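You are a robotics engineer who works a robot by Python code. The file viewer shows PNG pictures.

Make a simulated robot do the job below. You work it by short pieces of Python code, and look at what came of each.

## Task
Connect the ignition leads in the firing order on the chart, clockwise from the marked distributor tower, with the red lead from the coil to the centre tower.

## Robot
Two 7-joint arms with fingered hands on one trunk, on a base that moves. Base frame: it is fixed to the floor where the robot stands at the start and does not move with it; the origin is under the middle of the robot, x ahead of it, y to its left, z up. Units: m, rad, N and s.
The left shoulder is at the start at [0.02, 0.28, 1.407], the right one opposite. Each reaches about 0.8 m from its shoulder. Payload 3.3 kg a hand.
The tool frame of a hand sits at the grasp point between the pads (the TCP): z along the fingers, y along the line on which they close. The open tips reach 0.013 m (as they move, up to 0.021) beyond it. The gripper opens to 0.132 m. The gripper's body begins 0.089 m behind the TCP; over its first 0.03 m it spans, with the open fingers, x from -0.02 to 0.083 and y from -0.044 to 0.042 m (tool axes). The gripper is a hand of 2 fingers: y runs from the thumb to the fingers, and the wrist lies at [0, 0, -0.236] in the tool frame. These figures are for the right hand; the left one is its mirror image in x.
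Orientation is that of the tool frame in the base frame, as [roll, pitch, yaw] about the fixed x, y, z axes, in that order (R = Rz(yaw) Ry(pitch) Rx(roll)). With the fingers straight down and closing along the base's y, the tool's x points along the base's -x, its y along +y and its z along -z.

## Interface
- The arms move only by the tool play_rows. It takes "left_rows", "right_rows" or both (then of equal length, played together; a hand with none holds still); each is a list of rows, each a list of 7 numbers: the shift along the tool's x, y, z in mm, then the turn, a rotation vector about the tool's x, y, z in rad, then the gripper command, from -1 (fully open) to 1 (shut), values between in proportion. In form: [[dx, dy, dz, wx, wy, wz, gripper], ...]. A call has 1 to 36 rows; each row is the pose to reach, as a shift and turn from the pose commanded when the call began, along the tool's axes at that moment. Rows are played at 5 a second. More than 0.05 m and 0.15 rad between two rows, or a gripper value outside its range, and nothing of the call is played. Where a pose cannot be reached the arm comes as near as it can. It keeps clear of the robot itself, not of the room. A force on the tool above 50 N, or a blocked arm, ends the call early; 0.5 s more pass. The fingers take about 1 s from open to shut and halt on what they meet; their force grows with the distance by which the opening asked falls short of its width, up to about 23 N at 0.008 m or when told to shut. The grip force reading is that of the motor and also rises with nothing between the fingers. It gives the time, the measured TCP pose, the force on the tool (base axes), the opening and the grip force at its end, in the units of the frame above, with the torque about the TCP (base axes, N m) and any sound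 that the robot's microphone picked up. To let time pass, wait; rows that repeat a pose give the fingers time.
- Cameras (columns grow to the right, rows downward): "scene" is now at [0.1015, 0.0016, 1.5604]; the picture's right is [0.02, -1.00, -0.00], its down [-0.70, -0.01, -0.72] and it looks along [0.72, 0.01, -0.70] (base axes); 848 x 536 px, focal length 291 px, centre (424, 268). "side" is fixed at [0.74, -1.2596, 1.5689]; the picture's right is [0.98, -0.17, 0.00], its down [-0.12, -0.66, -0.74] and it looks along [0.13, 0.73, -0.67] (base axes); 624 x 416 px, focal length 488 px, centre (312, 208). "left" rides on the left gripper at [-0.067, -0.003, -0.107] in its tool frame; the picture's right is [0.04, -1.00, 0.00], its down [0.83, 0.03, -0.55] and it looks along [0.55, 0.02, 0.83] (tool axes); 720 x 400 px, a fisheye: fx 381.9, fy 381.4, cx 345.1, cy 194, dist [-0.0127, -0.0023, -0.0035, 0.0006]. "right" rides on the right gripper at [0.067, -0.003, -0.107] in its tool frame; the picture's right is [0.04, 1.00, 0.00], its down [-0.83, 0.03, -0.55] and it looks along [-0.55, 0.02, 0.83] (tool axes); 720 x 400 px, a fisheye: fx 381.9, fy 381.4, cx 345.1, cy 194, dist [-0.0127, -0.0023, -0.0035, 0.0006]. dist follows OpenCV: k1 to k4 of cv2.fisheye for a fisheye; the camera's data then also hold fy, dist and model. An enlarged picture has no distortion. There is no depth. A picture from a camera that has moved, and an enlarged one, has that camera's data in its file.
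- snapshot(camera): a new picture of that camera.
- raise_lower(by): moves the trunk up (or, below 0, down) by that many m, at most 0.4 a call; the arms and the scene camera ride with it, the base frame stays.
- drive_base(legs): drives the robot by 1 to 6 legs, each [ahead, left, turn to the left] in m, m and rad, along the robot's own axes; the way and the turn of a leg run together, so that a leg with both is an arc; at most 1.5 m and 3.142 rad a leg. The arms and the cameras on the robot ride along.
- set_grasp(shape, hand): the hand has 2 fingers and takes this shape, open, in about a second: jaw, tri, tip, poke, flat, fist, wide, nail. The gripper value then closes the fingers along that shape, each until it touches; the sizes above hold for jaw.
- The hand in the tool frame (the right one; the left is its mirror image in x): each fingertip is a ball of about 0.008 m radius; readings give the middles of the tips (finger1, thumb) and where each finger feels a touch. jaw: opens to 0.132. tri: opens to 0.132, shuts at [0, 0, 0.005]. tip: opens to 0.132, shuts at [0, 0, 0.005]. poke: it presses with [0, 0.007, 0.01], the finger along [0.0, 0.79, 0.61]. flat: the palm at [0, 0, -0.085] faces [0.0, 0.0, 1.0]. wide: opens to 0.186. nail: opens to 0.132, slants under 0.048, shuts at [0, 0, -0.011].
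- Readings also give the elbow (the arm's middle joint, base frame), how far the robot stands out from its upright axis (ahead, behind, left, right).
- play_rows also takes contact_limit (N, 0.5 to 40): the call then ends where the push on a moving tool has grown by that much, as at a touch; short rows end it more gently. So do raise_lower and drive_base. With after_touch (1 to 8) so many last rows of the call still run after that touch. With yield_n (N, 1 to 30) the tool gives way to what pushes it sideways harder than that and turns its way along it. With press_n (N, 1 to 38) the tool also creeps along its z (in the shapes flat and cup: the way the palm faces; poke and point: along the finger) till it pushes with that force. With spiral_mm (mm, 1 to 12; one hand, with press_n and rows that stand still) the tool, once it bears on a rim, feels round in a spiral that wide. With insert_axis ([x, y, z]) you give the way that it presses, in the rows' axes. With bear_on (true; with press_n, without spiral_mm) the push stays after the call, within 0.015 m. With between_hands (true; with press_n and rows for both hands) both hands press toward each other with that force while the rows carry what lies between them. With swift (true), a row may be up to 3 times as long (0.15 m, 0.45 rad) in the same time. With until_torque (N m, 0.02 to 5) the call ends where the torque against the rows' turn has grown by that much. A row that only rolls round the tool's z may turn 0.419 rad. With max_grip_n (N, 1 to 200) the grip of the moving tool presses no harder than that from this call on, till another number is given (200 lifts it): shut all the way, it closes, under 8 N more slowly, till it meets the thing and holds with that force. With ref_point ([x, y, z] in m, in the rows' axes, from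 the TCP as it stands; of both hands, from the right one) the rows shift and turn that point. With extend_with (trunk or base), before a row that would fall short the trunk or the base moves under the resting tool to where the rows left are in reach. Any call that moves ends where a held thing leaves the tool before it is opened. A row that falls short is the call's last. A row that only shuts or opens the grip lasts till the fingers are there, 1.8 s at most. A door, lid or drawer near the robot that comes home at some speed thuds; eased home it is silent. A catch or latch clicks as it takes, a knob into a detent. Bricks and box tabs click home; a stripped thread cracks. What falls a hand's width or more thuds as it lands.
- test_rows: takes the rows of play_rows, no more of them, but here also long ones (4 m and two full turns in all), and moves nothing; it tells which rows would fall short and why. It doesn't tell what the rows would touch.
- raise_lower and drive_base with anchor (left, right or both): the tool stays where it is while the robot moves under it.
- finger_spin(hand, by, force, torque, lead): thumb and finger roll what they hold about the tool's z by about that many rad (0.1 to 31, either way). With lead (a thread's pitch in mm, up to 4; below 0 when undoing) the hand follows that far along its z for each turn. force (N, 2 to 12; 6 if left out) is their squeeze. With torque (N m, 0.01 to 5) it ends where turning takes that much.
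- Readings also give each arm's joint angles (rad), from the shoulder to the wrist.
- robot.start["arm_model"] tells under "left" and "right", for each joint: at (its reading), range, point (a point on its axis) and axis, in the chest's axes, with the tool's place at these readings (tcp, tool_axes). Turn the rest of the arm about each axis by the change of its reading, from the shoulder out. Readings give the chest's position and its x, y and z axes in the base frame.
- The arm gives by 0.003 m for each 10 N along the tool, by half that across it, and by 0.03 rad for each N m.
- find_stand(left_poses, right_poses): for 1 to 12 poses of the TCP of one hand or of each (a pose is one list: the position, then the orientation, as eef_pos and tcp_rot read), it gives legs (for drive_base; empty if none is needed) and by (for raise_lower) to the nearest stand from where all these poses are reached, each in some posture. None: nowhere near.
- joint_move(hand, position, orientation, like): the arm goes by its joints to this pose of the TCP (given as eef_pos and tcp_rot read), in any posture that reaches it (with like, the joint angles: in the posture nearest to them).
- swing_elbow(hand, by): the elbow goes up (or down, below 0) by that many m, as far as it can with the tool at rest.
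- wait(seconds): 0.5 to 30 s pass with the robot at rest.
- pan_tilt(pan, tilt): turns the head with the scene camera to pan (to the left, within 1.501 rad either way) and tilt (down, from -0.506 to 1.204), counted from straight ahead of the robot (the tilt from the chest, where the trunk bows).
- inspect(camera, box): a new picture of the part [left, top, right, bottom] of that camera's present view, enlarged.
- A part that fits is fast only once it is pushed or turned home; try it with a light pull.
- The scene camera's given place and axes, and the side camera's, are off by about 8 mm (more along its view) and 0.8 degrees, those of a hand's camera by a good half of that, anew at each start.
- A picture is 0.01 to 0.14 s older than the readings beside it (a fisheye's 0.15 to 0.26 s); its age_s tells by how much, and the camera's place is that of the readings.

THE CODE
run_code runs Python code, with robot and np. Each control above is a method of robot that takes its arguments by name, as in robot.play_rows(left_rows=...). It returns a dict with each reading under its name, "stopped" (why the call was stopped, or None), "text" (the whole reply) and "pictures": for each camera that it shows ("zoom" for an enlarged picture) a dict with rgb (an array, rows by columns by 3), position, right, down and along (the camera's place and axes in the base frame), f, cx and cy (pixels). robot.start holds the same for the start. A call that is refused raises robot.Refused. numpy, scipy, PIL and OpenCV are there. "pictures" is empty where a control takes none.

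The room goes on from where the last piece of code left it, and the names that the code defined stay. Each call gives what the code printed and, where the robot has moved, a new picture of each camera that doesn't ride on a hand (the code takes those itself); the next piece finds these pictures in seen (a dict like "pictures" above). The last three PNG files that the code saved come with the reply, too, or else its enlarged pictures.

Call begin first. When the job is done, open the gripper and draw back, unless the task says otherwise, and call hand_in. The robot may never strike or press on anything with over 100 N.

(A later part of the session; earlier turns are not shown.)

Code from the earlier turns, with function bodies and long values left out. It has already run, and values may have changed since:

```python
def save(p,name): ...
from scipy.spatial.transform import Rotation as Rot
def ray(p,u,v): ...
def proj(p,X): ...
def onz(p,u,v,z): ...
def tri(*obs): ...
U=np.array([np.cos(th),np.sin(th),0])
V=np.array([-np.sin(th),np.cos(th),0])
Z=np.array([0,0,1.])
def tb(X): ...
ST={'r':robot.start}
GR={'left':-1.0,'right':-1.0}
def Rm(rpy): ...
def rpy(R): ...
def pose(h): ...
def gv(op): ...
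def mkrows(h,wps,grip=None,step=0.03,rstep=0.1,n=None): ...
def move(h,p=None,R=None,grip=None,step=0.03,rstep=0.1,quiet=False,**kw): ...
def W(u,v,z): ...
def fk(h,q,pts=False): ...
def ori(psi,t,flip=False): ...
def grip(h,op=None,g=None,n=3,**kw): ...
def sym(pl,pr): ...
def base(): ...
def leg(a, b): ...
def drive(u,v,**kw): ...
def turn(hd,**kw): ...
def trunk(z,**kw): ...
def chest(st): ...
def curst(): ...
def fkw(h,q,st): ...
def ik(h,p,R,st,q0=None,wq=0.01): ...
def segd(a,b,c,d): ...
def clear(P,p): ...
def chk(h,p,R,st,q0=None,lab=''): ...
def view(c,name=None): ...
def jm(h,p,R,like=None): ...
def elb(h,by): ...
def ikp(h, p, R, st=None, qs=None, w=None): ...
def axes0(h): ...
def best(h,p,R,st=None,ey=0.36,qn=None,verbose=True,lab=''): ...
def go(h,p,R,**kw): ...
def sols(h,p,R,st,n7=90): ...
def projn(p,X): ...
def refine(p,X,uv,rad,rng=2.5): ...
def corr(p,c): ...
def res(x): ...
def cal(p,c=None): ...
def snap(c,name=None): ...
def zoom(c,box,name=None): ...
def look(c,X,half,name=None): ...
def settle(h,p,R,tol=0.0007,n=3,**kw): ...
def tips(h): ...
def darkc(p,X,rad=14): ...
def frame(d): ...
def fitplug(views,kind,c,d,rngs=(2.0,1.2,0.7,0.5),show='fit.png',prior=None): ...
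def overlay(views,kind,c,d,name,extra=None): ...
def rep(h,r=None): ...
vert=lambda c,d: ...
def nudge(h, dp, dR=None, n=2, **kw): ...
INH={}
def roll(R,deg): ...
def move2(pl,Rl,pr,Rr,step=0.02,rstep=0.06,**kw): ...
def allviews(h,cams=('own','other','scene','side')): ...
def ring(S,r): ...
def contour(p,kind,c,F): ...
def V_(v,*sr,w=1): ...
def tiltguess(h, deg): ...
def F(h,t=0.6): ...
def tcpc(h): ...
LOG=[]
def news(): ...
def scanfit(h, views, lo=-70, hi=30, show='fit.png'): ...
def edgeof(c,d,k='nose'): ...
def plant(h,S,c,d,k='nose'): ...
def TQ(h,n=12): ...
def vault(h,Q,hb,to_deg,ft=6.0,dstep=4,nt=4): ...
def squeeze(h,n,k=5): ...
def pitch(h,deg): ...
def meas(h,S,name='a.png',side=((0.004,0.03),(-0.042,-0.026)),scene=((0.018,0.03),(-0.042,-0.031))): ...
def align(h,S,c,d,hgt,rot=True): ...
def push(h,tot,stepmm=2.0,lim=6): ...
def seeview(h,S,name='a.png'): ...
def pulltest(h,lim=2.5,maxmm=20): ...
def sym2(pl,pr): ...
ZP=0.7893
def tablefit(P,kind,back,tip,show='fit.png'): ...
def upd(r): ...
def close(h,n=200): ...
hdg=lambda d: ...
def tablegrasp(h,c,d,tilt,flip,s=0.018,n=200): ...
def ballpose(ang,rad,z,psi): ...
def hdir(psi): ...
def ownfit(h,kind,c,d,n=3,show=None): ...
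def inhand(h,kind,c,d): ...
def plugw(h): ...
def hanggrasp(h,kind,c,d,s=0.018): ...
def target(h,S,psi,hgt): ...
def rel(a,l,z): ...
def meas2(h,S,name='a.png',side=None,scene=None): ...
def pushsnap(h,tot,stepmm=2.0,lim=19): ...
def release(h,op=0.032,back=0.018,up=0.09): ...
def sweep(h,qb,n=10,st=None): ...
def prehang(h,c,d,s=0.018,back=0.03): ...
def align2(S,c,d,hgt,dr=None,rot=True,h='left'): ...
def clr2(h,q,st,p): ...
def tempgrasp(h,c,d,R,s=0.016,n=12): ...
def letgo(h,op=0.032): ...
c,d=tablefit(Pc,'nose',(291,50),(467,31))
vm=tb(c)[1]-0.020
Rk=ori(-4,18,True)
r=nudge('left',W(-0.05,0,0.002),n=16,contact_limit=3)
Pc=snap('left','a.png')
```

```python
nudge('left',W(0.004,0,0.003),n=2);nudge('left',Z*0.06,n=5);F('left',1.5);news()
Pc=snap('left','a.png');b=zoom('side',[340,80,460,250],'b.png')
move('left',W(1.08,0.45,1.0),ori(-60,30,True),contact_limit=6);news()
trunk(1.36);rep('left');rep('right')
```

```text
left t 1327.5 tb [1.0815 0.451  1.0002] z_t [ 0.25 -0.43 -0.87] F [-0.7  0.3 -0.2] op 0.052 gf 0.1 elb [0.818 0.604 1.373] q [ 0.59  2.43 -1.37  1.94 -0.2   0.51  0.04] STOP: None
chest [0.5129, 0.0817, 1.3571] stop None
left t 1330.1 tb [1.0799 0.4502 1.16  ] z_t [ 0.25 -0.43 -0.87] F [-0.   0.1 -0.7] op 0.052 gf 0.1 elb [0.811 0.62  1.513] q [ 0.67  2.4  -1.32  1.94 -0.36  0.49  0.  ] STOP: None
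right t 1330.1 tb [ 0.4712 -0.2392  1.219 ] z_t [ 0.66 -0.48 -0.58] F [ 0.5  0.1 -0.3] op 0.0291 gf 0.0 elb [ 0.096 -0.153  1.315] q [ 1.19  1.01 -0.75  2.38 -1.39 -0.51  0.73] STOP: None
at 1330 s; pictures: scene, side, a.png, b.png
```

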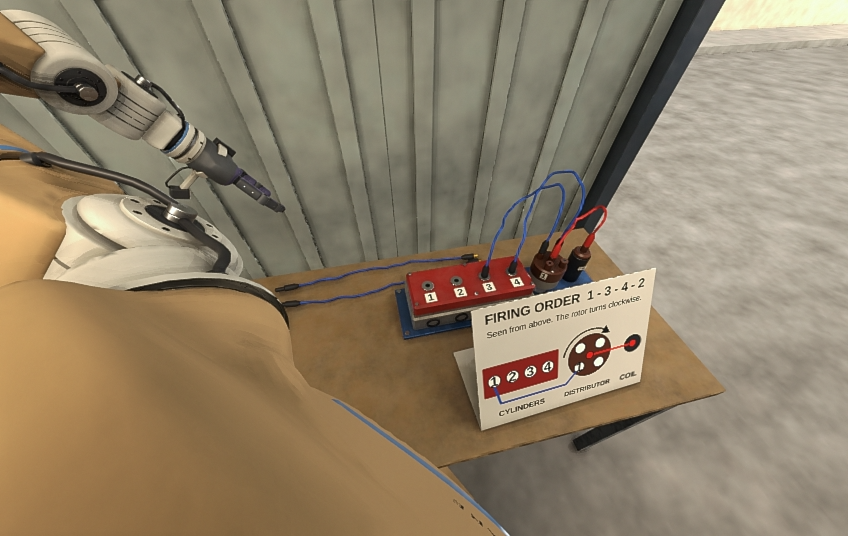

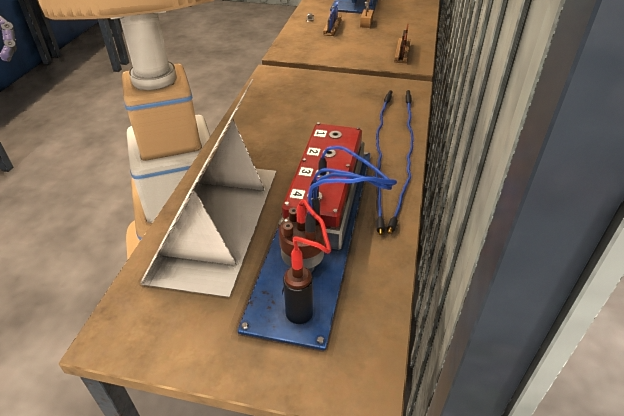

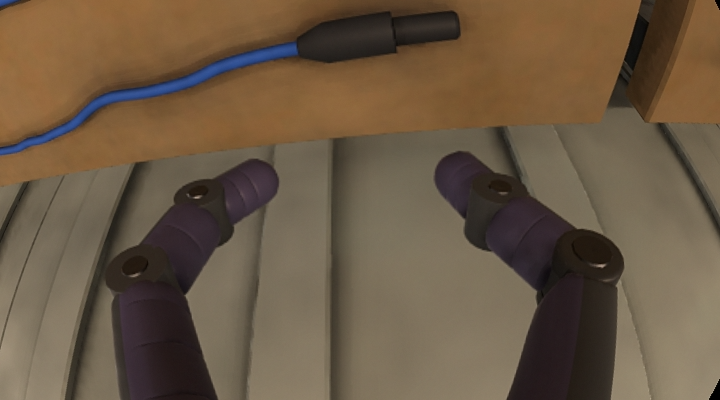

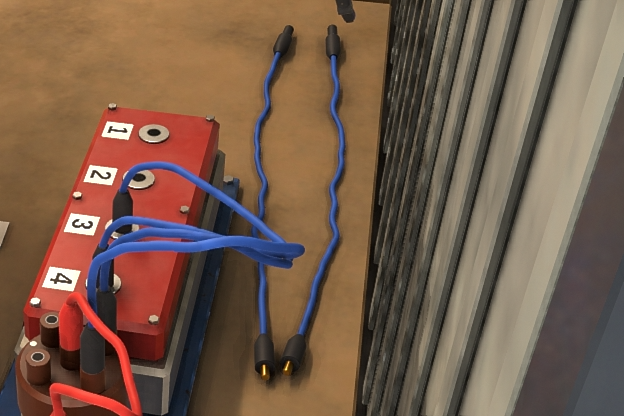

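```python
drive(0.28,0.28)
b0=base();move('left',rel(0.45,0.28,1.22),ori(b0[2]-20,35,True));elb('left',-0.15);news()
PB=W(1.096,0.528,ZP);RB=ori(84,55,True)
for st in ([0.44,0.30,58,1.2],[0.44,0.32,70,1.2],[0.44,0.32,80,1.2],[0.44,0.25,70,1.2]):
    so=sols('right',PB,RB,st);print(st,len(so))
    so=sorted(so,key=lambda s:s[0][6])
    for s in so[::max(1,len(so)//9)]:
        P_=fkw('right',s[0],st)[2];print('   mg %.2f'%s[1],s[0].round(2),tb(s[3]).round(2),min(clear(P_,PB)))
```

```text
base [  0.2748   0.2816 -58.2387] stop None
left t 1335.5 tb [0.7501 0.0443 1.2208] z_t [ 0.12 -0.56 -0.82] F [-0.1  0.3 -0.2] op 0.052 gf 0.0 elb [0.753 0.402 1.544] q [-0.48  2.39  0.55  2.18 -0.65  0.03  0.93] STOP: None
left t 1337.1 tb [0.7506 0.0444 1.2204] z_t [ 0.12 -0.56 -0.82] F [-0.  -0.7  0.2] op 0.052 gf 0.1 elb [0.808 0.392 1.435] q [-1.09  2.14  1.49  2.14 -1.28 -0.06  0.83] STOP: None
   >> left hand out of reach, approached as far as the arm can: row 1
   NEWS (1337.1, 'left hand out of reach, approached as far as the arm can: row 1')
[0.44, 0.3, 58, 1.2] 156
   mg 0.02 [ 1.27  0.94 -2.4   1.1   0.48  0.2  -2.98] [0.97 0.2  1.12] 0.154
   mg 0.34 [ 1.21  0.23  1.99  0.85  1.13 -1.02 -1.61] [0.9  0.34 1.09] 0.188
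   mg 0.44 [ 1.04  0.04  1.63  1.02  0.78 -1.36 -1.05] [0.86 0.36 1.05] 0.19
   mg 0.36 [ 0.93 -0.04  1.57  1.14  0.22 -1.46 -0.48] [0.83 0.36 1.03] 0.189
   mg 0.37 [ 0.85 -0.03  1.59  1.11 -0.4  -1.44  0.08] [0.82 0.35 1.01] 0.18
   mg 0.48 [ 0.72  0.08  1.47  0.96 -0.92 -1.3   0.65] [0.84 0.31 0.99] 0.158
   mg 0.31 [ 0.54  0.3   0.97  0.83 -1.16 -0.84  1.22] [0.86 0.24 0.98] 0.118
   mg 0.46 [ 0.41  0.6   0.19  0.92 -1.01 -0.2   1.78] [0.9  0.18 0.99] 0.081
   mg 0.65 [ 0.48  0.91 -0.6   1.09 -0.55  0.18  2.35] [0.93 0.15 1.04] 0.087
   mg 0.09 [ 0.95  1.05 -1.67  1.14  0.06  0.27  2.91] [0.96 0.16 1.1 ] 0.129
[0.44, 0.32, 70, 1.2] 123
   mg 0.01 [ 1.29  0.72  2.56  1.09  1.4  -0.6  -2.38] [0.97 0.36 1.12] 0.229
   mg 0.30 [ 0.83  0.22  1.56  1.2   1.16 -1.69 -1.32] [0.87 0.41 1.01] 0.229
   mg 0.30 [ 0.84  0.13  1.65  1.34  0.65 -1.71 -0.88] [0.84 0.42 1.01] 0.233
   mg 0.30 [ 0.86  0.09  1.81  1.4   0.06 -1.7  -0.45] [0.84 0.43 1.01] 0.235
   mg 0.30 [ 0.88  0.13  1.98  1.36 -0.53 -1.7  -0.02] [0.84 0.42 1.01] 0.234
   mg 0.31 [ 0.85  0.2   2.1   1.23 -1.07 -1.7   0.42] [0.86 0.41 1.  ] 0.228
   mg 0.02 [ 0.25  0.41  1.21  1.06 -1.45 -0.7   1.51] [0.87 0.27 0.95] 0.155
   mg 0.43 [-0.1   0.69  0.58  1.24 -1.03 -0.1   1.95] [0.9  0.18 0.98] 0.099
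   mg 0.62 [-0.29  1.01  0.1   1.37 -0.49  0.18  2.38] [0.94 0.14 1.05] 0.107
   mg 0.19 [-0.06  1.33 -0.69  1.4   0.11  0.24  2.81] [0.98 0.17 1.11] 0.158
[0.44, 0.32, 80, 1.2] 112
   mg 0.04 [ 0.58  0.37  1.54  1.21  1.43 -1.97 -1.45] [0.88 0.41 0.98] 0.252
   mg 0.14 [ 0.68  0.28  1.72  1.39  0.87 -1.87 -1.05] [0.86 0.44 0.98] 0.262
   mg 0.17 [ 0.77  0.25  1.92  1.48  0.27 -1.84 -0.65] [0.85 0.46 0.99] 0.267
   mg 0.17 [ 0.85  0.29  2.15  1.47 -0.35 -1.84 -0.25] [0.86 0.47 1.01] 0.268
   mg 0.13 [ 0.87  0.39  2.36  1.37 -0.94 -1.88  0.15] [0.88 0.46 1.01] 0.267
   mg 0.02 [-0.08  0.47  1.3   1.2  -1.44 -0.43  1.68] [0.87 0.25 0.95] 0.162
   mg 0.05 [ 2.72  2.51 -2.26  1.35 -1.03 -0.01  1.98] [0.89 0.19 0.99] 0.112
   mg 0.11 [ 2.54  2.39 -2.45  1.42 -0.75  0.15  2.18] [0.91 0.16 1.02] 0.105
   mg 0.32 [-0.83  0.97  0.43  1.47 -0.29  0.26  2.48] [0.95 0.16 1.08] 0.135
   mg 0.12 [-1.02  1.3   0.06  1.47  0.33  0.26  2.88] [0.99 0.19 1.13] 0.194
[0.44, 0.25, 70, 1.2] 157
   mg 0.02 [ 1.26  1.15 -2.43  1.23  0.54  0.09 -2.98] [1.   0.2  1.14] 0.165
   mg 0.26 [ 1.15  0.32  1.97  1.    1.21 -1.16 -1.65] [0.9  0.36 1.08] 0.191
   mg 0.54 [ 1.    0.14  1.69  1.16  0.84 -1.44 -1.08] [0.86 0.38 1.04] 0.19
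   mg 0.45 [ 0.93  0.05  1.71  1.27  0.24 -1.51 -0.52] [0.83 0.38 1.02] 0.189
   mg 0.45 [ 0.86  0.05  1.78  1.25 -0.42 -1.5   0.05] [0.82 0.36 1.01] 0.183
   mg 0.50 [ 0.74  0.13  1.74  1.11 -0.97 -1.4   0.62] [0.84 0.33 0.99] 0.167
   mg 0.22 [ 0.5   0.27  1.35  0.98 -1.24 -1.01  1.18] [0.86 0.27 0.96] 0.131
   mg 0.38 [ 0.21  0.55  0.62  1.07 -1.08 -0.35  1.75] [0.89 0.19 0.97] 0.081
   mg 0.69 [ 0.07  0.93 -0.09  1.22 -0.59  0.07  2.31] [0.94 0.13 1.03] 0.084
   mg 0.12 [ 0.53  1.23 -1.21  1.28  0.06  0.19  2.88] [0.98 0.15 1.1 ] 0.135
at 1337 s; pictures: scene, side
```

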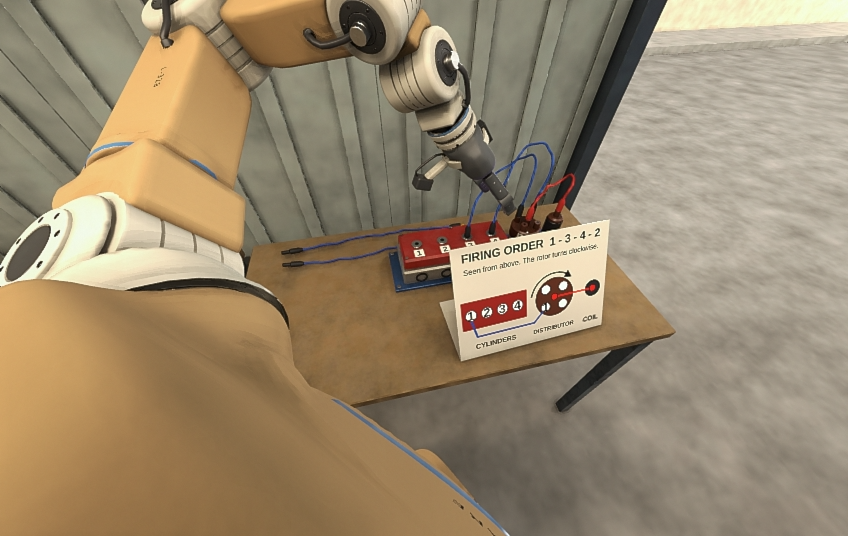

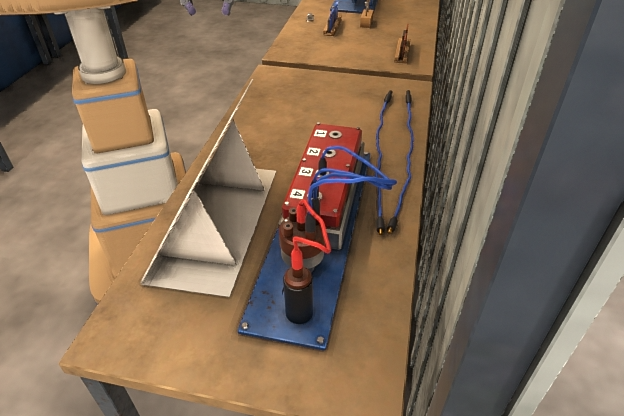

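```python
for uv in ((0.40,0.39),(0.36,0.44),(0.32,0.50),(0.29,0.58)):
  for hd in (45,60,75):
    st=[uv[0],uv[1],hd,1.2];so=sols('right',PB,RB,st,n7=40)
    so=[s for s in so if s[1]>0.15 and s[0][6]>0]
    if not so: print(st,'none');continue
    cl=[min(clear(fkw('right',s[0],st)[2],PB)) for s in so];s=max(so,key=lambda s:s[1])
    print(st,len(so),'min clear',min(cl),'best mg %.2f'%s[1],s[0].round(2),tb(s[3]).round(2),'leg %.3f'%np.hypot(uv[0]-0.63,uv[1]-0.655))
```

```text
[0.4, 0.39, 45, 1.2] 12 min clear 0.14 best mg 0.50 [ 0.89  0.2   1.37  0.54 -0.31 -1.26  0.04] [0.83 0.3  1.03] leg 0.351
[0.4, 0.39, 60, 1.2] 38 min clear 0.121 best mg 0.78 [ 0.22  1.04 -0.32  1.   -0.65  0.39  2.23] [0.9  0.2  1.05] leg 0.351
[0.4, 0.39, 75, 1.2] 22 min clear 0.13 best mg 0.61 [-0.54  0.89  0.62  1.16 -0.82  0.35  2.07] [0.89 0.21 1.04] leg 0.351
[0.36, 0.44, 45, 1.2] none
[0.36, 0.44, 60, 1.2] 21 min clear 0.17 best mg 0.67 [ 0.43  1.12 -0.74  0.71 -0.52  0.72  2.3 ] [0.87 0.26 1.08] leg 0.345
[0.36, 0.44, 75, 1.2] 27 min clear 0.182 best mg 0.64 [-0.51  1.05  0.46  0.79 -0.82  0.66  2.  ] [0.88 0.28 1.07] leg 0.345
[0.32, 0.5, 45, 1.2] none
[0.32, 0.5, 60, 1.2] none
[0.32, 0.5, 75, 1.2] none
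[0.29, 0.58, 45, 1.2] none
[0.29, 0.58, 60, 1.2] none
[0.29, 0.58, 75, 1.2] none
at 1337 s; pictures: none, as the robot has not moved
```

```python
turn(65);drive(0.385,0.405)
upd(robot.pan_tilt(pan=-0.6,tilt=0.8))
b0=base()
pl=rel(0.40,0.30,1.15);Rl=ori(b0[2]-30,35,True)
ql=best('left',pl,Rl,qn=[1.5,0.8,-1.3,2.0,-1.2,-0.3,0.5]);sweep('left',ql,n=5)
pr=W(1.05,0.50,1.12);Rr=ori(84,68,True)
so=[s for s in sols('right',pr,Rr,curst()) if s[0][6]>1.5];qr=max(so,key=lambda s:s[1])[0];print(qr.round(2));sweep('right',qr,n=6)
```

```text
base [ 0.2729  0.2797 63.0565] stop None
base [ 0.3867  0.4076 62.8273] stop None
   best left mg 0.20 q [ 1.6   1.26 -1.36  2.31 -1.21 -0.14  0.52] elb [-0.04  0.78  1.37] wr [0.19 0.83 1.34] chart [0.869, 1.042, 1.007, 0.946] fkerr 0.0008
0.0 tcp [0.34 0.94 1.22] elb [0.02 0.8  1.44] wr [0.24 0.84 1.42] chart [0.869, 1.035, 1.011, 0.975]
0.2 tcp [0.22 0.98 1.24] elb [-0.04  0.75  1.46] wr [0.16 0.85 1.43] chart [0.869, 1.081, 1.069, 1.067]
0.4 tcp [0.15 0.98 1.22] elb [-0.09  0.71  1.43] wr [0.1  0.84 1.41] chart [0.869, 1.109, 1.097, 1.095]
0.6 tcp [0.17 0.95 1.18] elb [-0.1   0.71  1.38] wr [0.09 0.84 1.37] chart [0.869, 1.106, 1.085, 1.064]
0.8 tcp [0.24 0.93 1.15] elb [-0.08  0.74  1.35] wr [0.13 0.84 1.34] chart [0.869, 1.078, 1.047, 0.998]
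1.0 tcp [0.3  0.9  1.15] elb [-0.04  0.78  1.37] wr [0.19 0.83 1.34] chart [0.869, 1.042, 1.007, 0.947]
[-0.63  0.96  0.88  1.65 -0.88  0.36  2.41]
0.0 tcp [0.81 0.7  1.22] elb [0.93 0.34 1.31] wr [0.8  0.51 1.36] chart [0.372, 0.386, 0.522, 0.522]
0.2 tcp [0.81 0.7  1.19] elb [0.93 0.32 1.27] wr [0.83 0.52 1.34] chart [0.338, 0.342, 0.511, 0.514]
0.3 tcp [0.83 0.7  1.17] elb [0.91 0.29 1.24] wr [0.87 0.51 1.31] chart [0.294, 0.294, 0.481, 0.493]
0.5 tcp [0.86 0.68 1.15] elb [0.9  0.25 1.21] wr [0.92 0.48 1.27] chart [0.248, 0.248, 0.439, 0.459]
0.7 tcp [0.92 0.64 1.13] elb [0.88 0.21 1.2 ] wr [0.96 0.43 1.24] chart [0.209, 0.209, 0.391, 0.414]
0.8 tcp [0.98 0.58 1.12] elb [0.86 0.16 1.21] wr [1.   0.36 1.21] chart [0.19, 0.19, 0.344, 0.366]
1.0 tcp [1.05 0.5  1.12] elb [0.84 0.12 1.23] wr [1.03 0.28 1.21] chart [0.198, 0.198, 0.313, 0.328]
at 1347 s; pictures: scene, side
```

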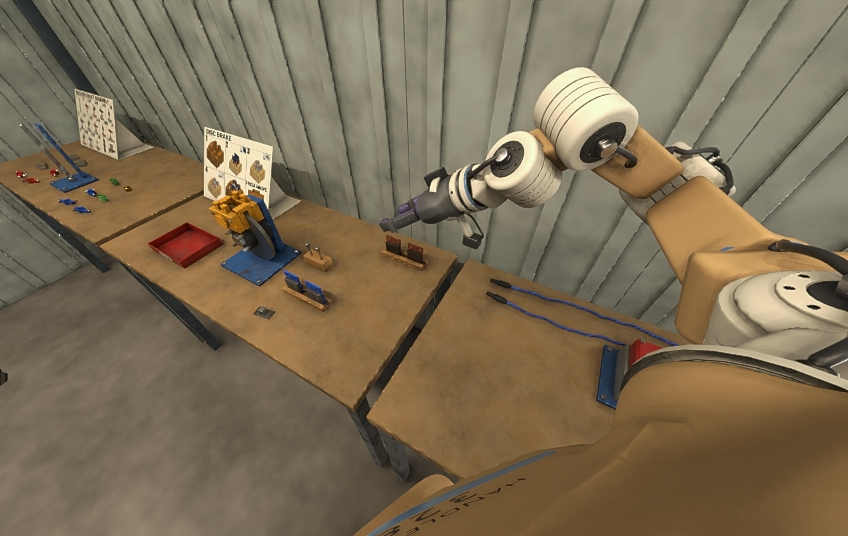

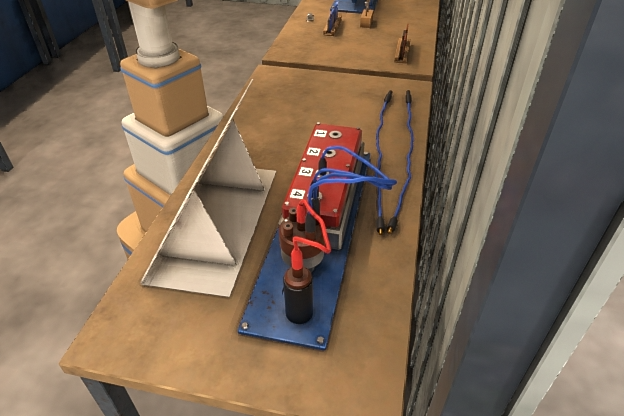

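```python
jm('left',pl,Rl,ql);grip('left',0.034)
dz=curst()[3]-1.2
pr=PB-RB[:,2]*0.0045+Z*(0.045+dz)
so=[s for s in sols('right',pr,RB,curst()) if s[0][6]>1.5];qr=max(so,key=lambda s:s[1])[0];print(qr.round(2));sweep('right',qr,n=5)
jm('right',pr,RB,qr);news()
```

```text
left t 1351.3 tb [0.3031 0.901  1.1526] z_t [ 0.48  0.31 -0.82] F [0.6 0.3 0.6] op 0.052 gf 0.1 elb [-0.04   0.775  1.369] q [ 1.54  1.27 -1.32  2.31 -1.2  -0.16  0.49] STOP: None
[-0.12  1.14  0.08  1.16 -0.74  0.38  2.28]
0.0 tcp [0.81 0.7  1.22] elb [0.93 0.34 1.32] wr [0.8  0.51 1.36] chart [0.373, 0.385, 0.521, 0.521]
0.2 tcp [0.84 0.7  1.17] elb [0.93 0.31 1.28] wr [0.85 0.53 1.33] chart [0.343, 0.346, 0.516, 0.518]
0.4 tcp [0.88 0.7  1.12] elb [0.92 0.28 1.26] wr [0.92 0.52 1.28] chart [0.309, 0.309, 0.487, 0.498]
0.6 tcp [0.94 0.67 1.08] elb [0.91 0.25 1.25] wr [0.98 0.49 1.23] chart [0.277, 0.277, 0.444, 0.461]
0.8 tcp [1.02 0.61 1.04] elb [0.9  0.22 1.24] wr [1.03 0.42 1.18] chart [0.253, 0.253, 0.393, 0.413]
1.0 tcp [1.1  0.52 1.  ] elb [0.89 0.19 1.24] wr [1.08 0.33 1.14] chart [0.24, 0.24, 0.343, 0.361]
right t 1355.4 tb [1.0948 0.5243 1.0011] z_t [ 0.08  0.82 -0.57] F [-0.   0.3  0.5] op 0.0291 gf 0.1 elb [0.889 0.188 1.237] q [-0.14  1.12  0.14  1.17 -0.77  0.36  2.26] STOP: None
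at 1355 s; pictures: scene, side
```

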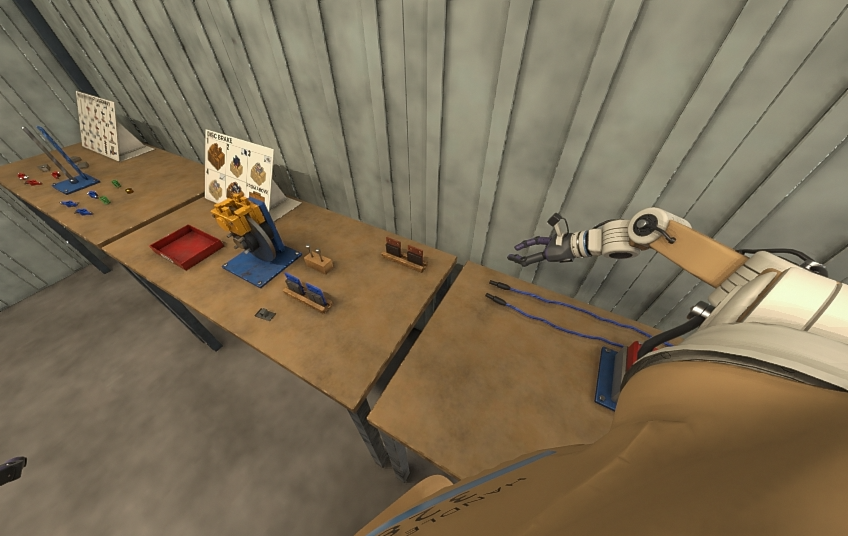

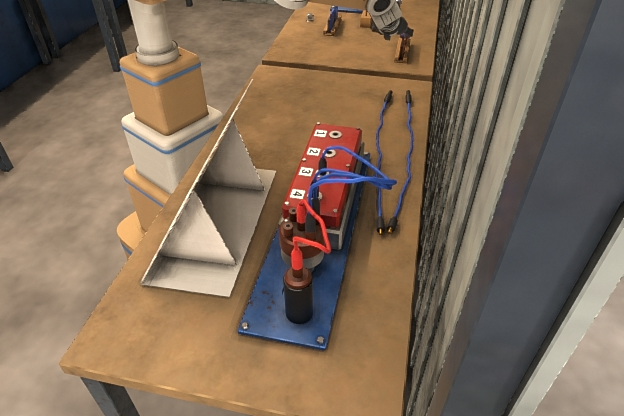

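```python
elb('right',0.03)
def cl_now(h='right'):
    q=np.array(ST['r'][h+'_joint angles']);p,R_,P_=fkw(h,q,curst());return [float(x) for x in clear(P_,p)]
trunk(1.27);rep('right');print(cl_now())
a=zoom('side',[150,0,450,200],'a.png')
```

```text
right t 1356.2 tb [1.0944 0.5247 1.0009] z_t [ 0.08  0.82 -0.57] F [-0.3 -0.9 -0.3] op 0.0291 gf 0.0 elb [0.897 0.182 1.262] q [-0.2   1.23 -0.06  1.23 -0.51  0.45  2.45] STOP: None
chest [0.5206, 0.2244, 1.2695] stop None
right t 1357.9 tb [1.0951 0.5233 0.9072] z_t [ 0.08  0.82 -0.57] F [0.2 0.6 0.9] op 0.0291 gf 0.0 elb [0.886 0.191 1.127] q [-0.1   1.06  0.25  1.15 -0.9   0.3   2.16] STOP: None
[0.149, 0.149, 0.307, 0.341]
at 1358 s; pictures: scene, side, a.png
```

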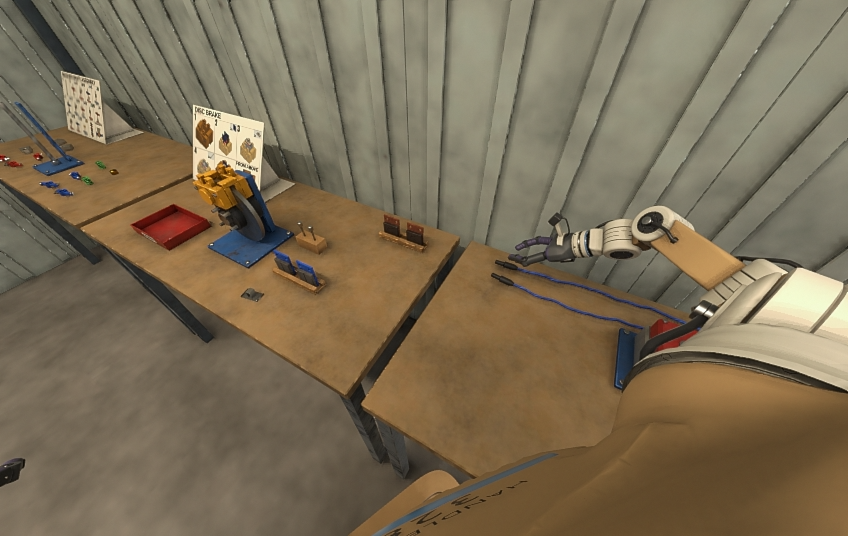

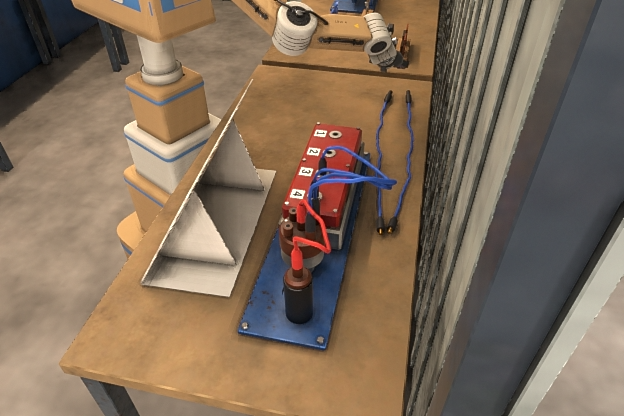

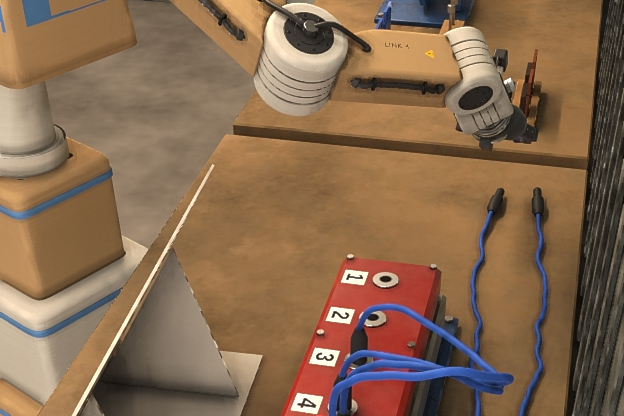

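```python
for z in (1.26,1.24,1.22):
    st=curst();st[3]=z;so=[s for s in sols('right',PB,RB,st) if s[0][6]>1.5]
    if so: s=max(so,key=lambda s:s[1]);print(z,'%.2f'%s[1],s[0].round(2),tb(s[3]).round(2))
trunk(1.235)
move('right',PB-RB[:,2]*0.0045+Z*0.045,RB,step=0.015,contact_limit=4);news();print(cl_now())
F('right',1.0);Pc=snap('right','a.png')
```

```text
1.26 0.62 [ 0.33  1.   -0.77  0.66 -0.29  0.71  2.38] [0.89 0.26 1.1 ]
1.24 0.74 [ 0.23  1.04 -0.51  0.77 -0.48  0.61  2.25] [0.89 0.24 1.09]
1.22 0.82 [ 0.14  1.05 -0.3   0.87 -0.62  0.52  2.18] [0.89 0.23 1.07]
chest [0.5222, 0.2264, 1.2345] stop None
right t 1360.9 tb [1.0958 0.5244 0.8359] z_t [ 0.09  0.81 -0.58] F [ 0.3 -0.3  0.8] op 0.0291 gf 0.0 elb [0.878 0.221 1.069] q [ 0.05  0.94  0.28  0.94 -1.03  0.22  1.92] STOP: None
[0.137, 0.137, 0.303, 0.346]
at 1362 s; pictures: scene, side, a.png
```

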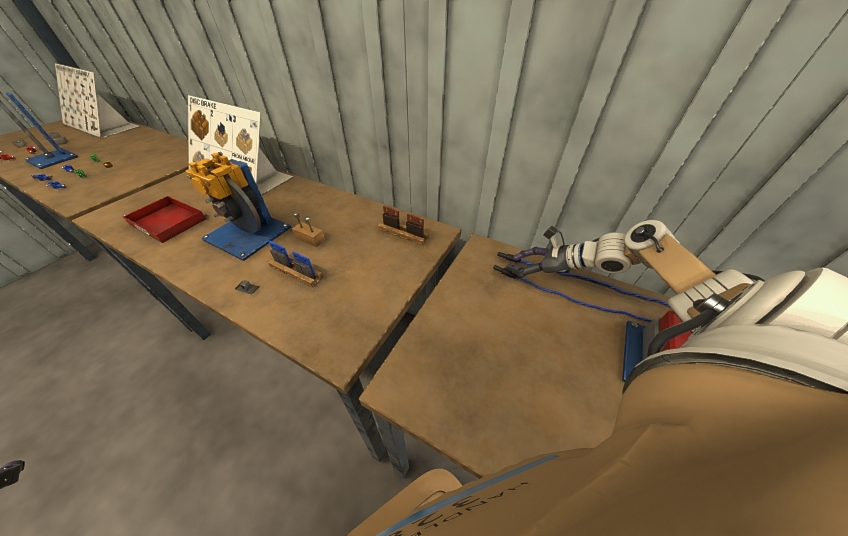

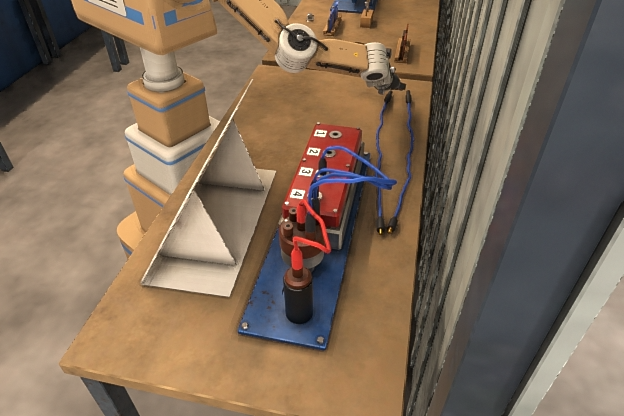

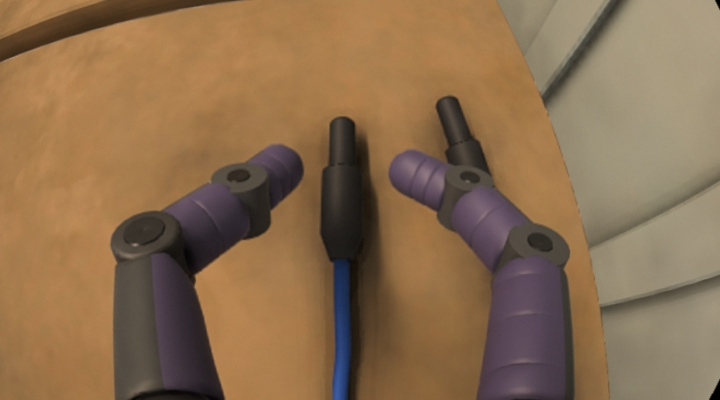

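```python
def tablegrasp(h,c,d,tilt,flip,s=0.018,n=200,op=0.034):
    psi=np.degrees(np.arctan2(d@V,d@U));R=ori(psi,tilt,flip);P=c-d*s;P[2]=ZP;T=P-R[:,2]*0.0045
    grip(h,op)
    move(h,T+Z*0.02,R,step=0.015,rstep=0.06,quiet=True);upd(robot.wait(seconds=0.5))
    e=T+Z*0.02-tcpc(h);Rr=pose(h)[1];nudge(h,e,Rot.from_matrix(R@Rr.T).as_rotvec());upd(robot.wait(seconds=0.5))
    print('hover err',tb(T+Z*0.02-tcpc(h))*1000)
    r=nudge(h,-Z*0.024,n=10,contact_limit=2.5);e=T-tcpc(h);print('stop',r['stopped'] and 'contact',r.get(h+'_touch'),'err',tb(e)*1000)
    if e[2]<-0.004: raise Exception('too high')
    try: close(h,n)
    except Exception as ex:
        print(ex);GR[h]=gv(ST['r'][h+'_opening']);close(h,n)
    LOG.clear();return R
c,d=tablefit(Pc,'nose',(342,259),(342,118))
Rg=tablegrasp('right',c,d,55,True,s=0.0185,n=200,op=0.028)
a=snap('right')
c,d=fitplug([a],'nose',c,d,prior=lambda c_,d_:np.array([(c_[2]-ZP)*1000*0.5,d_[2]*30]),show='a.png');inhand('right','nose',c,d);print(cl_now())
```

```text
len 0.07147222957120451
fit nose face [1.098  0.547  0.7893] dir [ 0.096  0.995 -0.   ] med res mm 0.04
heading 84.49276897937798
hover err [-0.3427  0.0259  1.337 ]
stop contact [None, [-0.0053, -0.0244, 0.014]] err [ 0.7964  1.2207 -0.963 ]
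right t 1370.5 tb [1.0957 0.5261 0.7924] z_t [ 0.08  0.81 -0.57] F [-0.3 -0.5  0.1] op 0.0173 gf 10.7 elb [0.889 0.259 1.071] q [ 0.26  0.93 -0.01  0.61 -0.97  0.39  1.76] STOP: None
   >> right_mean force: [0.16, 0.23, 0.71]
   touch [[0.0003, 0.0081, 0.0036], [-0.0001, -0.01, 0.0042]] tips [[0.0003, 0.0147, 0.0033], [0.0, -0.0158, 0.0039]]
fit nose face [1.0989 0.5491 0.7896] dir [0.109 0.994 0.002] med res mm 0.00
in hand right nose [12.3  1.3 22.9] [0.576 0.012 0.817] b 35.2
[0.173, 0.173, 0.316, 0.359]
at 1371 s; pictures: scene, side, fit.png, a.png
```

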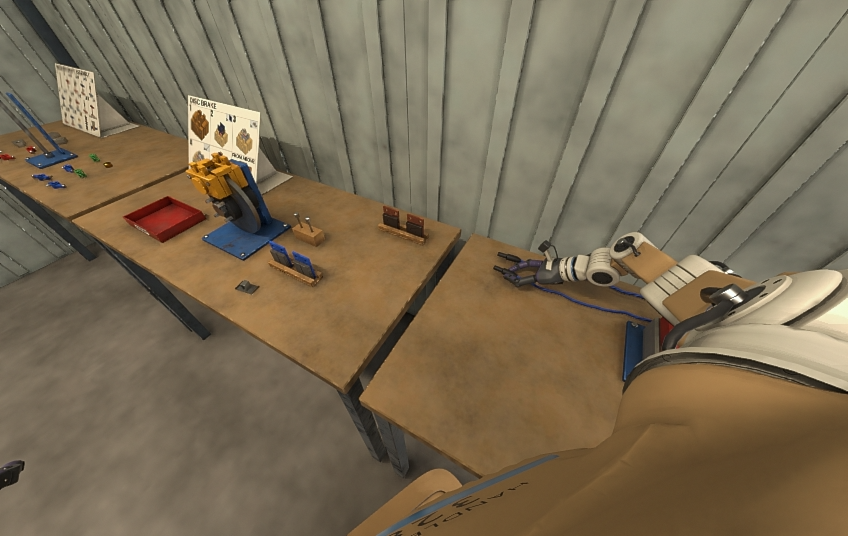

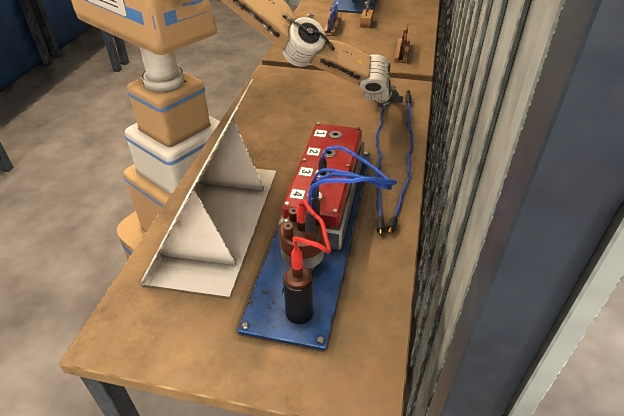

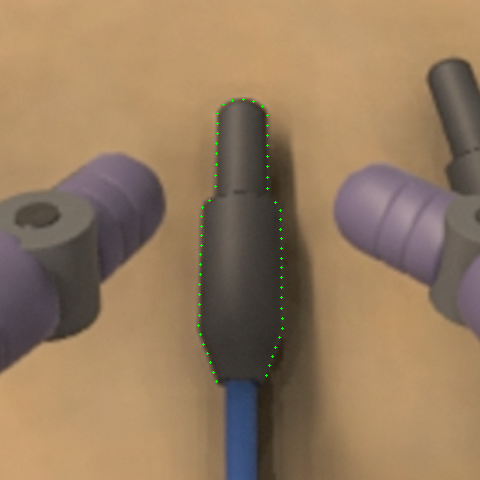

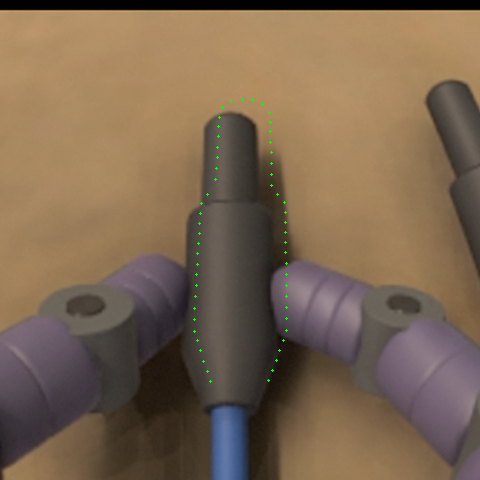

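```python
squeeze('right',200,k=5);print(ST['r']['right_touch'])
INH['right']=('nose',np.array([10.2,-1,18.5])/1000,np.array([0.574,0,0.819]))
a=snap('right');c,d=plugw('right')
c,d=fitplug([a],'nose',c,d,rngs=(4,3,2,1.2,.7,.5),prior=lambda c_,d_:np.array([(c_[2]-ZP)*1000*0.3,d_[2]*30]),show='a.png');inhand('right','nose',c,d)
```

```text
squeeze 200 gf 10.4 op 0.0173 None
[[0.0004, 0.0084, 0.0039], [0.0008, -0.0095, 0.0034]]
fit nose face [1.0956 0.5441 0.7905] dir [0.086 0.996 0.001] med res mm 0.07
in hand right nose [10.  -1.5 18.1] [ 0.575 -0.012  0.818] b 35.1
at 1372 s; pictures: scene, side, a.png
```

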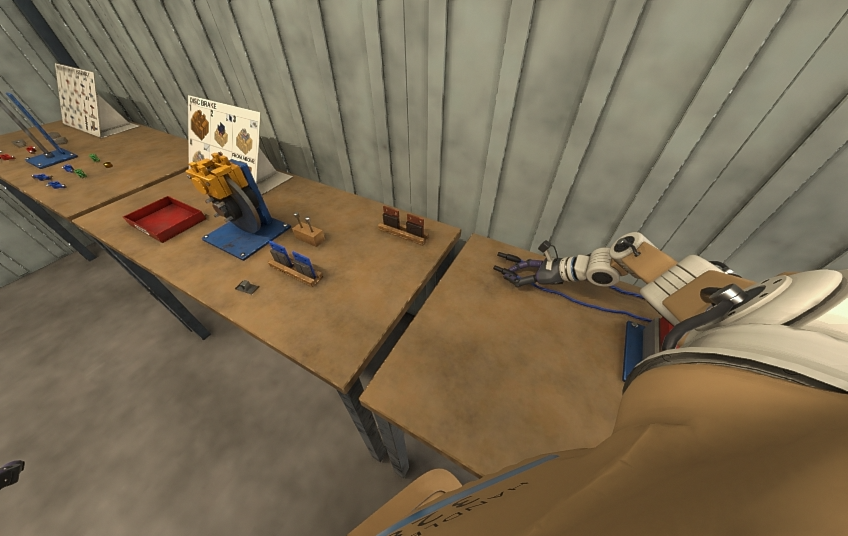

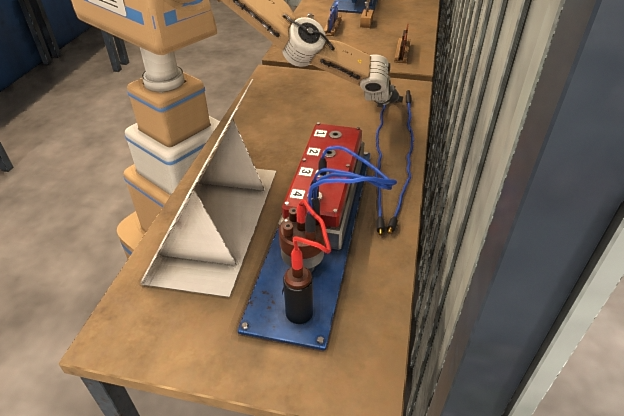

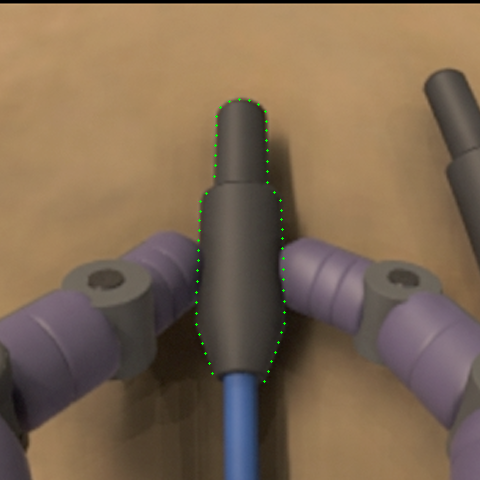

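```python
letgo('right',0.026);print(F('right'))
a=snap('right');c,d=fitplug([a],'nose',c,d,rngs=(3,2,1.2,.7,.5),prior=lambda c_,d_:np.array([(c_[2]-ZP)*1000*2,d_[2]*60]),show=None)
R=pose('right')[1];P=c-d*0.0185;P[2]=ZP;e=P-R@np.array([0,-0.001,0.0045])-tcpc('right');print(tb(e)*1000)
nudge('right',e*[1,1,0],n=2);print(F('right'),ST['r'].get('right_touch'))
close('right',200);squeeze('right',200,3)
a=snap('right');c,d=fitplug([a],'nose',c,d,rngs=(4,3,2,1.2,.7,.5),prior=lambda c_,d_:np.array([(c_[2]-ZP)*1000*0.3,d_[2]*30]),show='a.png');inhand('right','nose',c,d)
```

```text
[0.07 0.25 0.59]
fit nose face [1.0958 0.5454 0.7894] dir [0.078 0.997 0.001] med res mm 0.09
[-0.2619 -0.2537 -1.0617]
[0.12 0.56 2.38] [None, [-0.0045, -0.0239, 0.0141]]
right t 1377.7 tb [1.0963 0.5248 0.7911] z_t [ 0.08  0.82 -0.57] F [-0.8 -0.4 -0.1] op 0.0178 gf 10.3 elb [0.888 0.257 1.069] q [ 0.25  0.93 -0.    0.62 -0.97  0.39  1.76] STOP: None
   >> right_mean force: [0.05, 0.07, 0.48]
   touch [[0.0, 0.009, 0.0037], [-0.0006, -0.0102, 0.0041]] tips [[0.0005, 0.0145, 0.0037], [0.0, -0.0149, 0.0034]]
squeeze 200 gf 10.5 op 0.0178 None
fit nose face [1.0967 0.5473 0.789 ] dir [ 0.077  0.997 -0.001] med res mm 0.04
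in hand right nose [10.8 -1.  19.1] [ 0.571 -0.024  0.821] b 34.8
at 1378 s; pictures: scene, side, a.png
```

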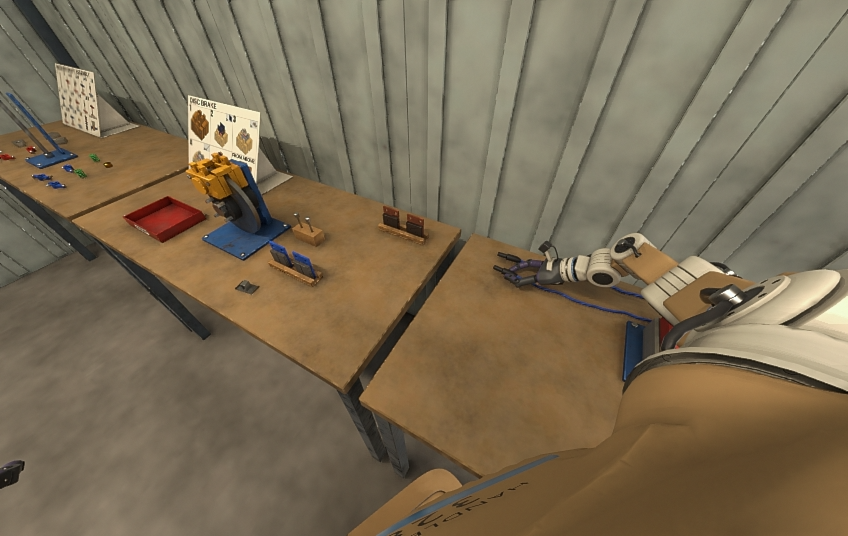

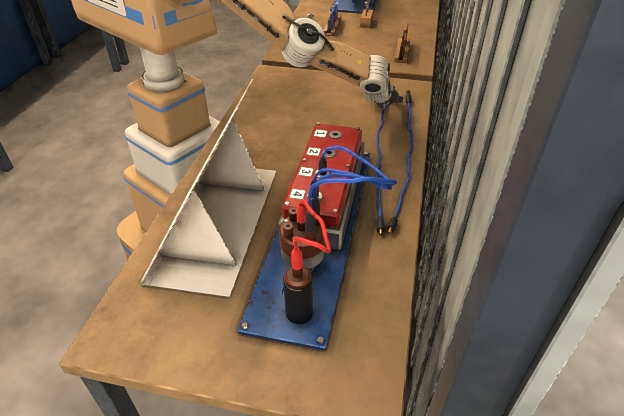

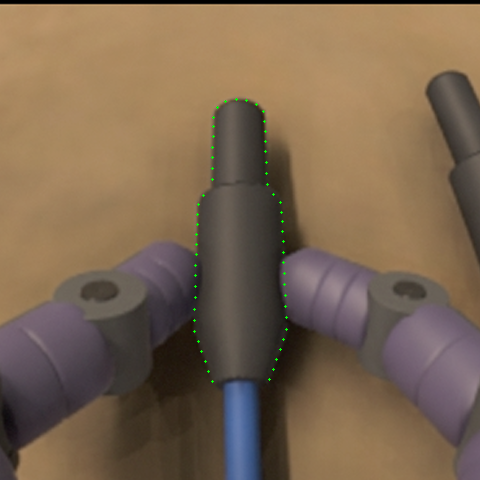

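```python
nudge('right',Z*0.0012,n=2)
letgo('right',0.032);print(F('right'),ST['r'].get('right_touch'),tb(tcpc('right')),tb(pose('right')[0]))
if ST['r'].get('right_touch'):
    nudge('right',Z*0.001,n=2);print(F('right'),ST['r'].get('right_touch'))
close('right',200);squeeze('right',200,3)
a=snap('right');c,d=fitplug([a],'nose',c,d,rngs=(4,3,2,1.2,.7,.5),prior=lambda c_,d_:np.array([(c_[2]-ZP)*1000*0.3,d_[2]*30]),show='a.png');inhand('right','nose',c,d)
```

```text
[ 0.16  0.11 -0.19] None [1.0948 0.5252 0.7926] [1.0958 0.5247 0.7938]
right t 1384.3 tb [1.0957 0.5248 0.7938] z_t [ 0.09  0.82 -0.57] F [-0.7  0.3 -1.3] op 0.0199 gf 22.9 elb [0.888 0.256 1.069] q [ 0.24  0.92  0.01  0.63 -0.97  0.38  1.76] STOP: None
   >> right_mean force: [-0.19, -0.04, 0.0]
   touch [[0.0003, 0.0081, 0.0029], [0.0007, -0.0104, 0.003]] tips [[0.0007, 0.0125, 0.0031], [0.0003, -0.0165, 0.0031]]
squeeze 200 gf 23.3 op 0.0199 None
fit nose face [1.0945 0.5469 0.7894] dir [ 0.062  0.998 -0.002] med res mm 0.03
in hand right nose [10.1 -2.1 19.7] [ 0.57  -0.036  0.821] b 34.8
at 1385 s; pictures: scene, side, a.png
```

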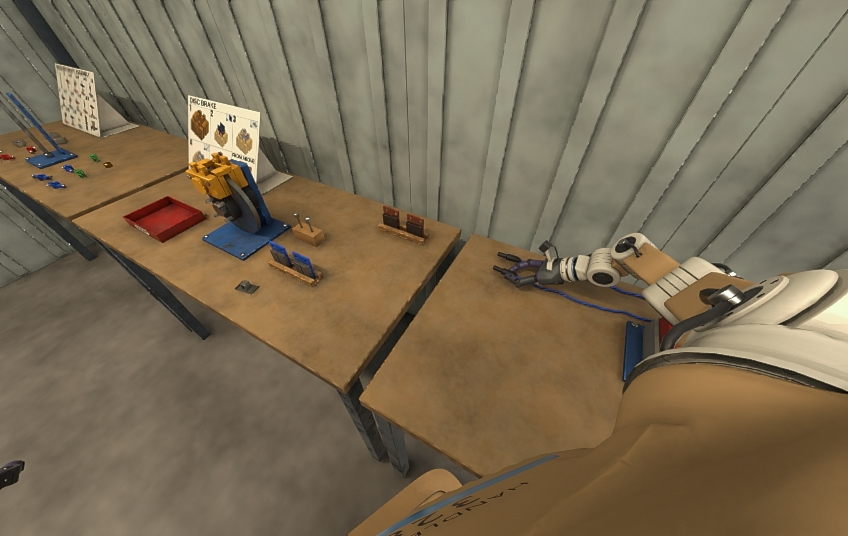

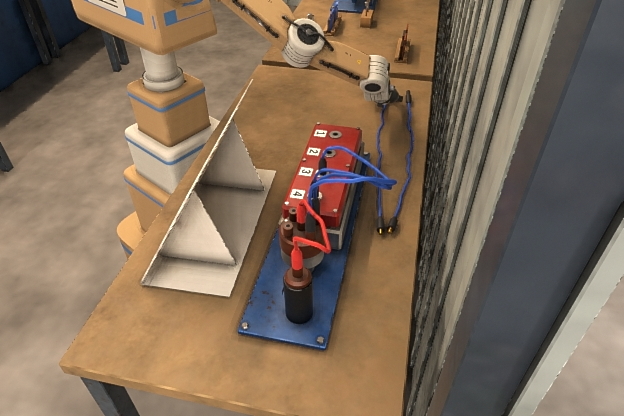

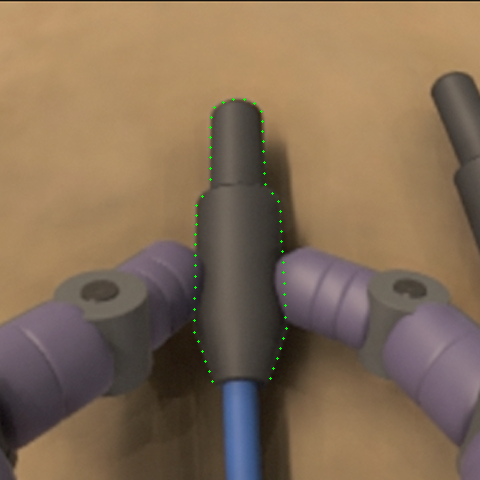

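```python
nudge('right',W(0.005,0,0.025),n=4)
trunk(1.40);rep('right');print(cl_now())
move('right',W(1.10,0.57,1.16),ori(80,85,True),step=0.02,rstep=0.06,contact_limit=5);news();print(cl_now())
move('right',W(1.07,0.59,1.31),ori(80,112,True),step=0.02,rstep=0.06,contact_limit=5);news();print(cl_now())
```

```text
chest [0.52, 0.2225, 1.3988] stop None
right t 1388.7 tb [1.1013 0.5266 0.9826] z_t [ 0.08  0.82 -0.57] F [-0.8  0.  -0.1] op 0.0199 gf 23.3 elb [0.889 0.251 1.236] q [ 0.23  0.92  0.2   0.66 -1.1   0.24  1.7 ] STOP: None
[0.262, 0.262, 0.342, 0.357]
right t 1396.5 tb [1.1008 0.5684 1.1626] z_t [ 0.17  0.98 -0.09] F [ 0.5  0.6 -1.2] op 0.0199 gf 23.0 elb [0.846 0.231 1.192] q [ 0.04  0.72  0.77  1.2  -1.14  0.26  1.93] STOP: None
[0.208, 0.208, 0.328, 0.366]
right t 1403.1 tb [1.0691 0.5895 1.3075] z_t [0.16 0.91 0.37] F [ 1.2  0.7 -0.5] op 0.0199 gf 23.2 elb [0.817 0.283 1.158] q [ 0.18  0.49  0.92  1.49 -1.1   0.36  2.05] STOP: None
[0.22, 0.22, 0.332, 0.391]
at 1403 s; pictures: scene, side
```

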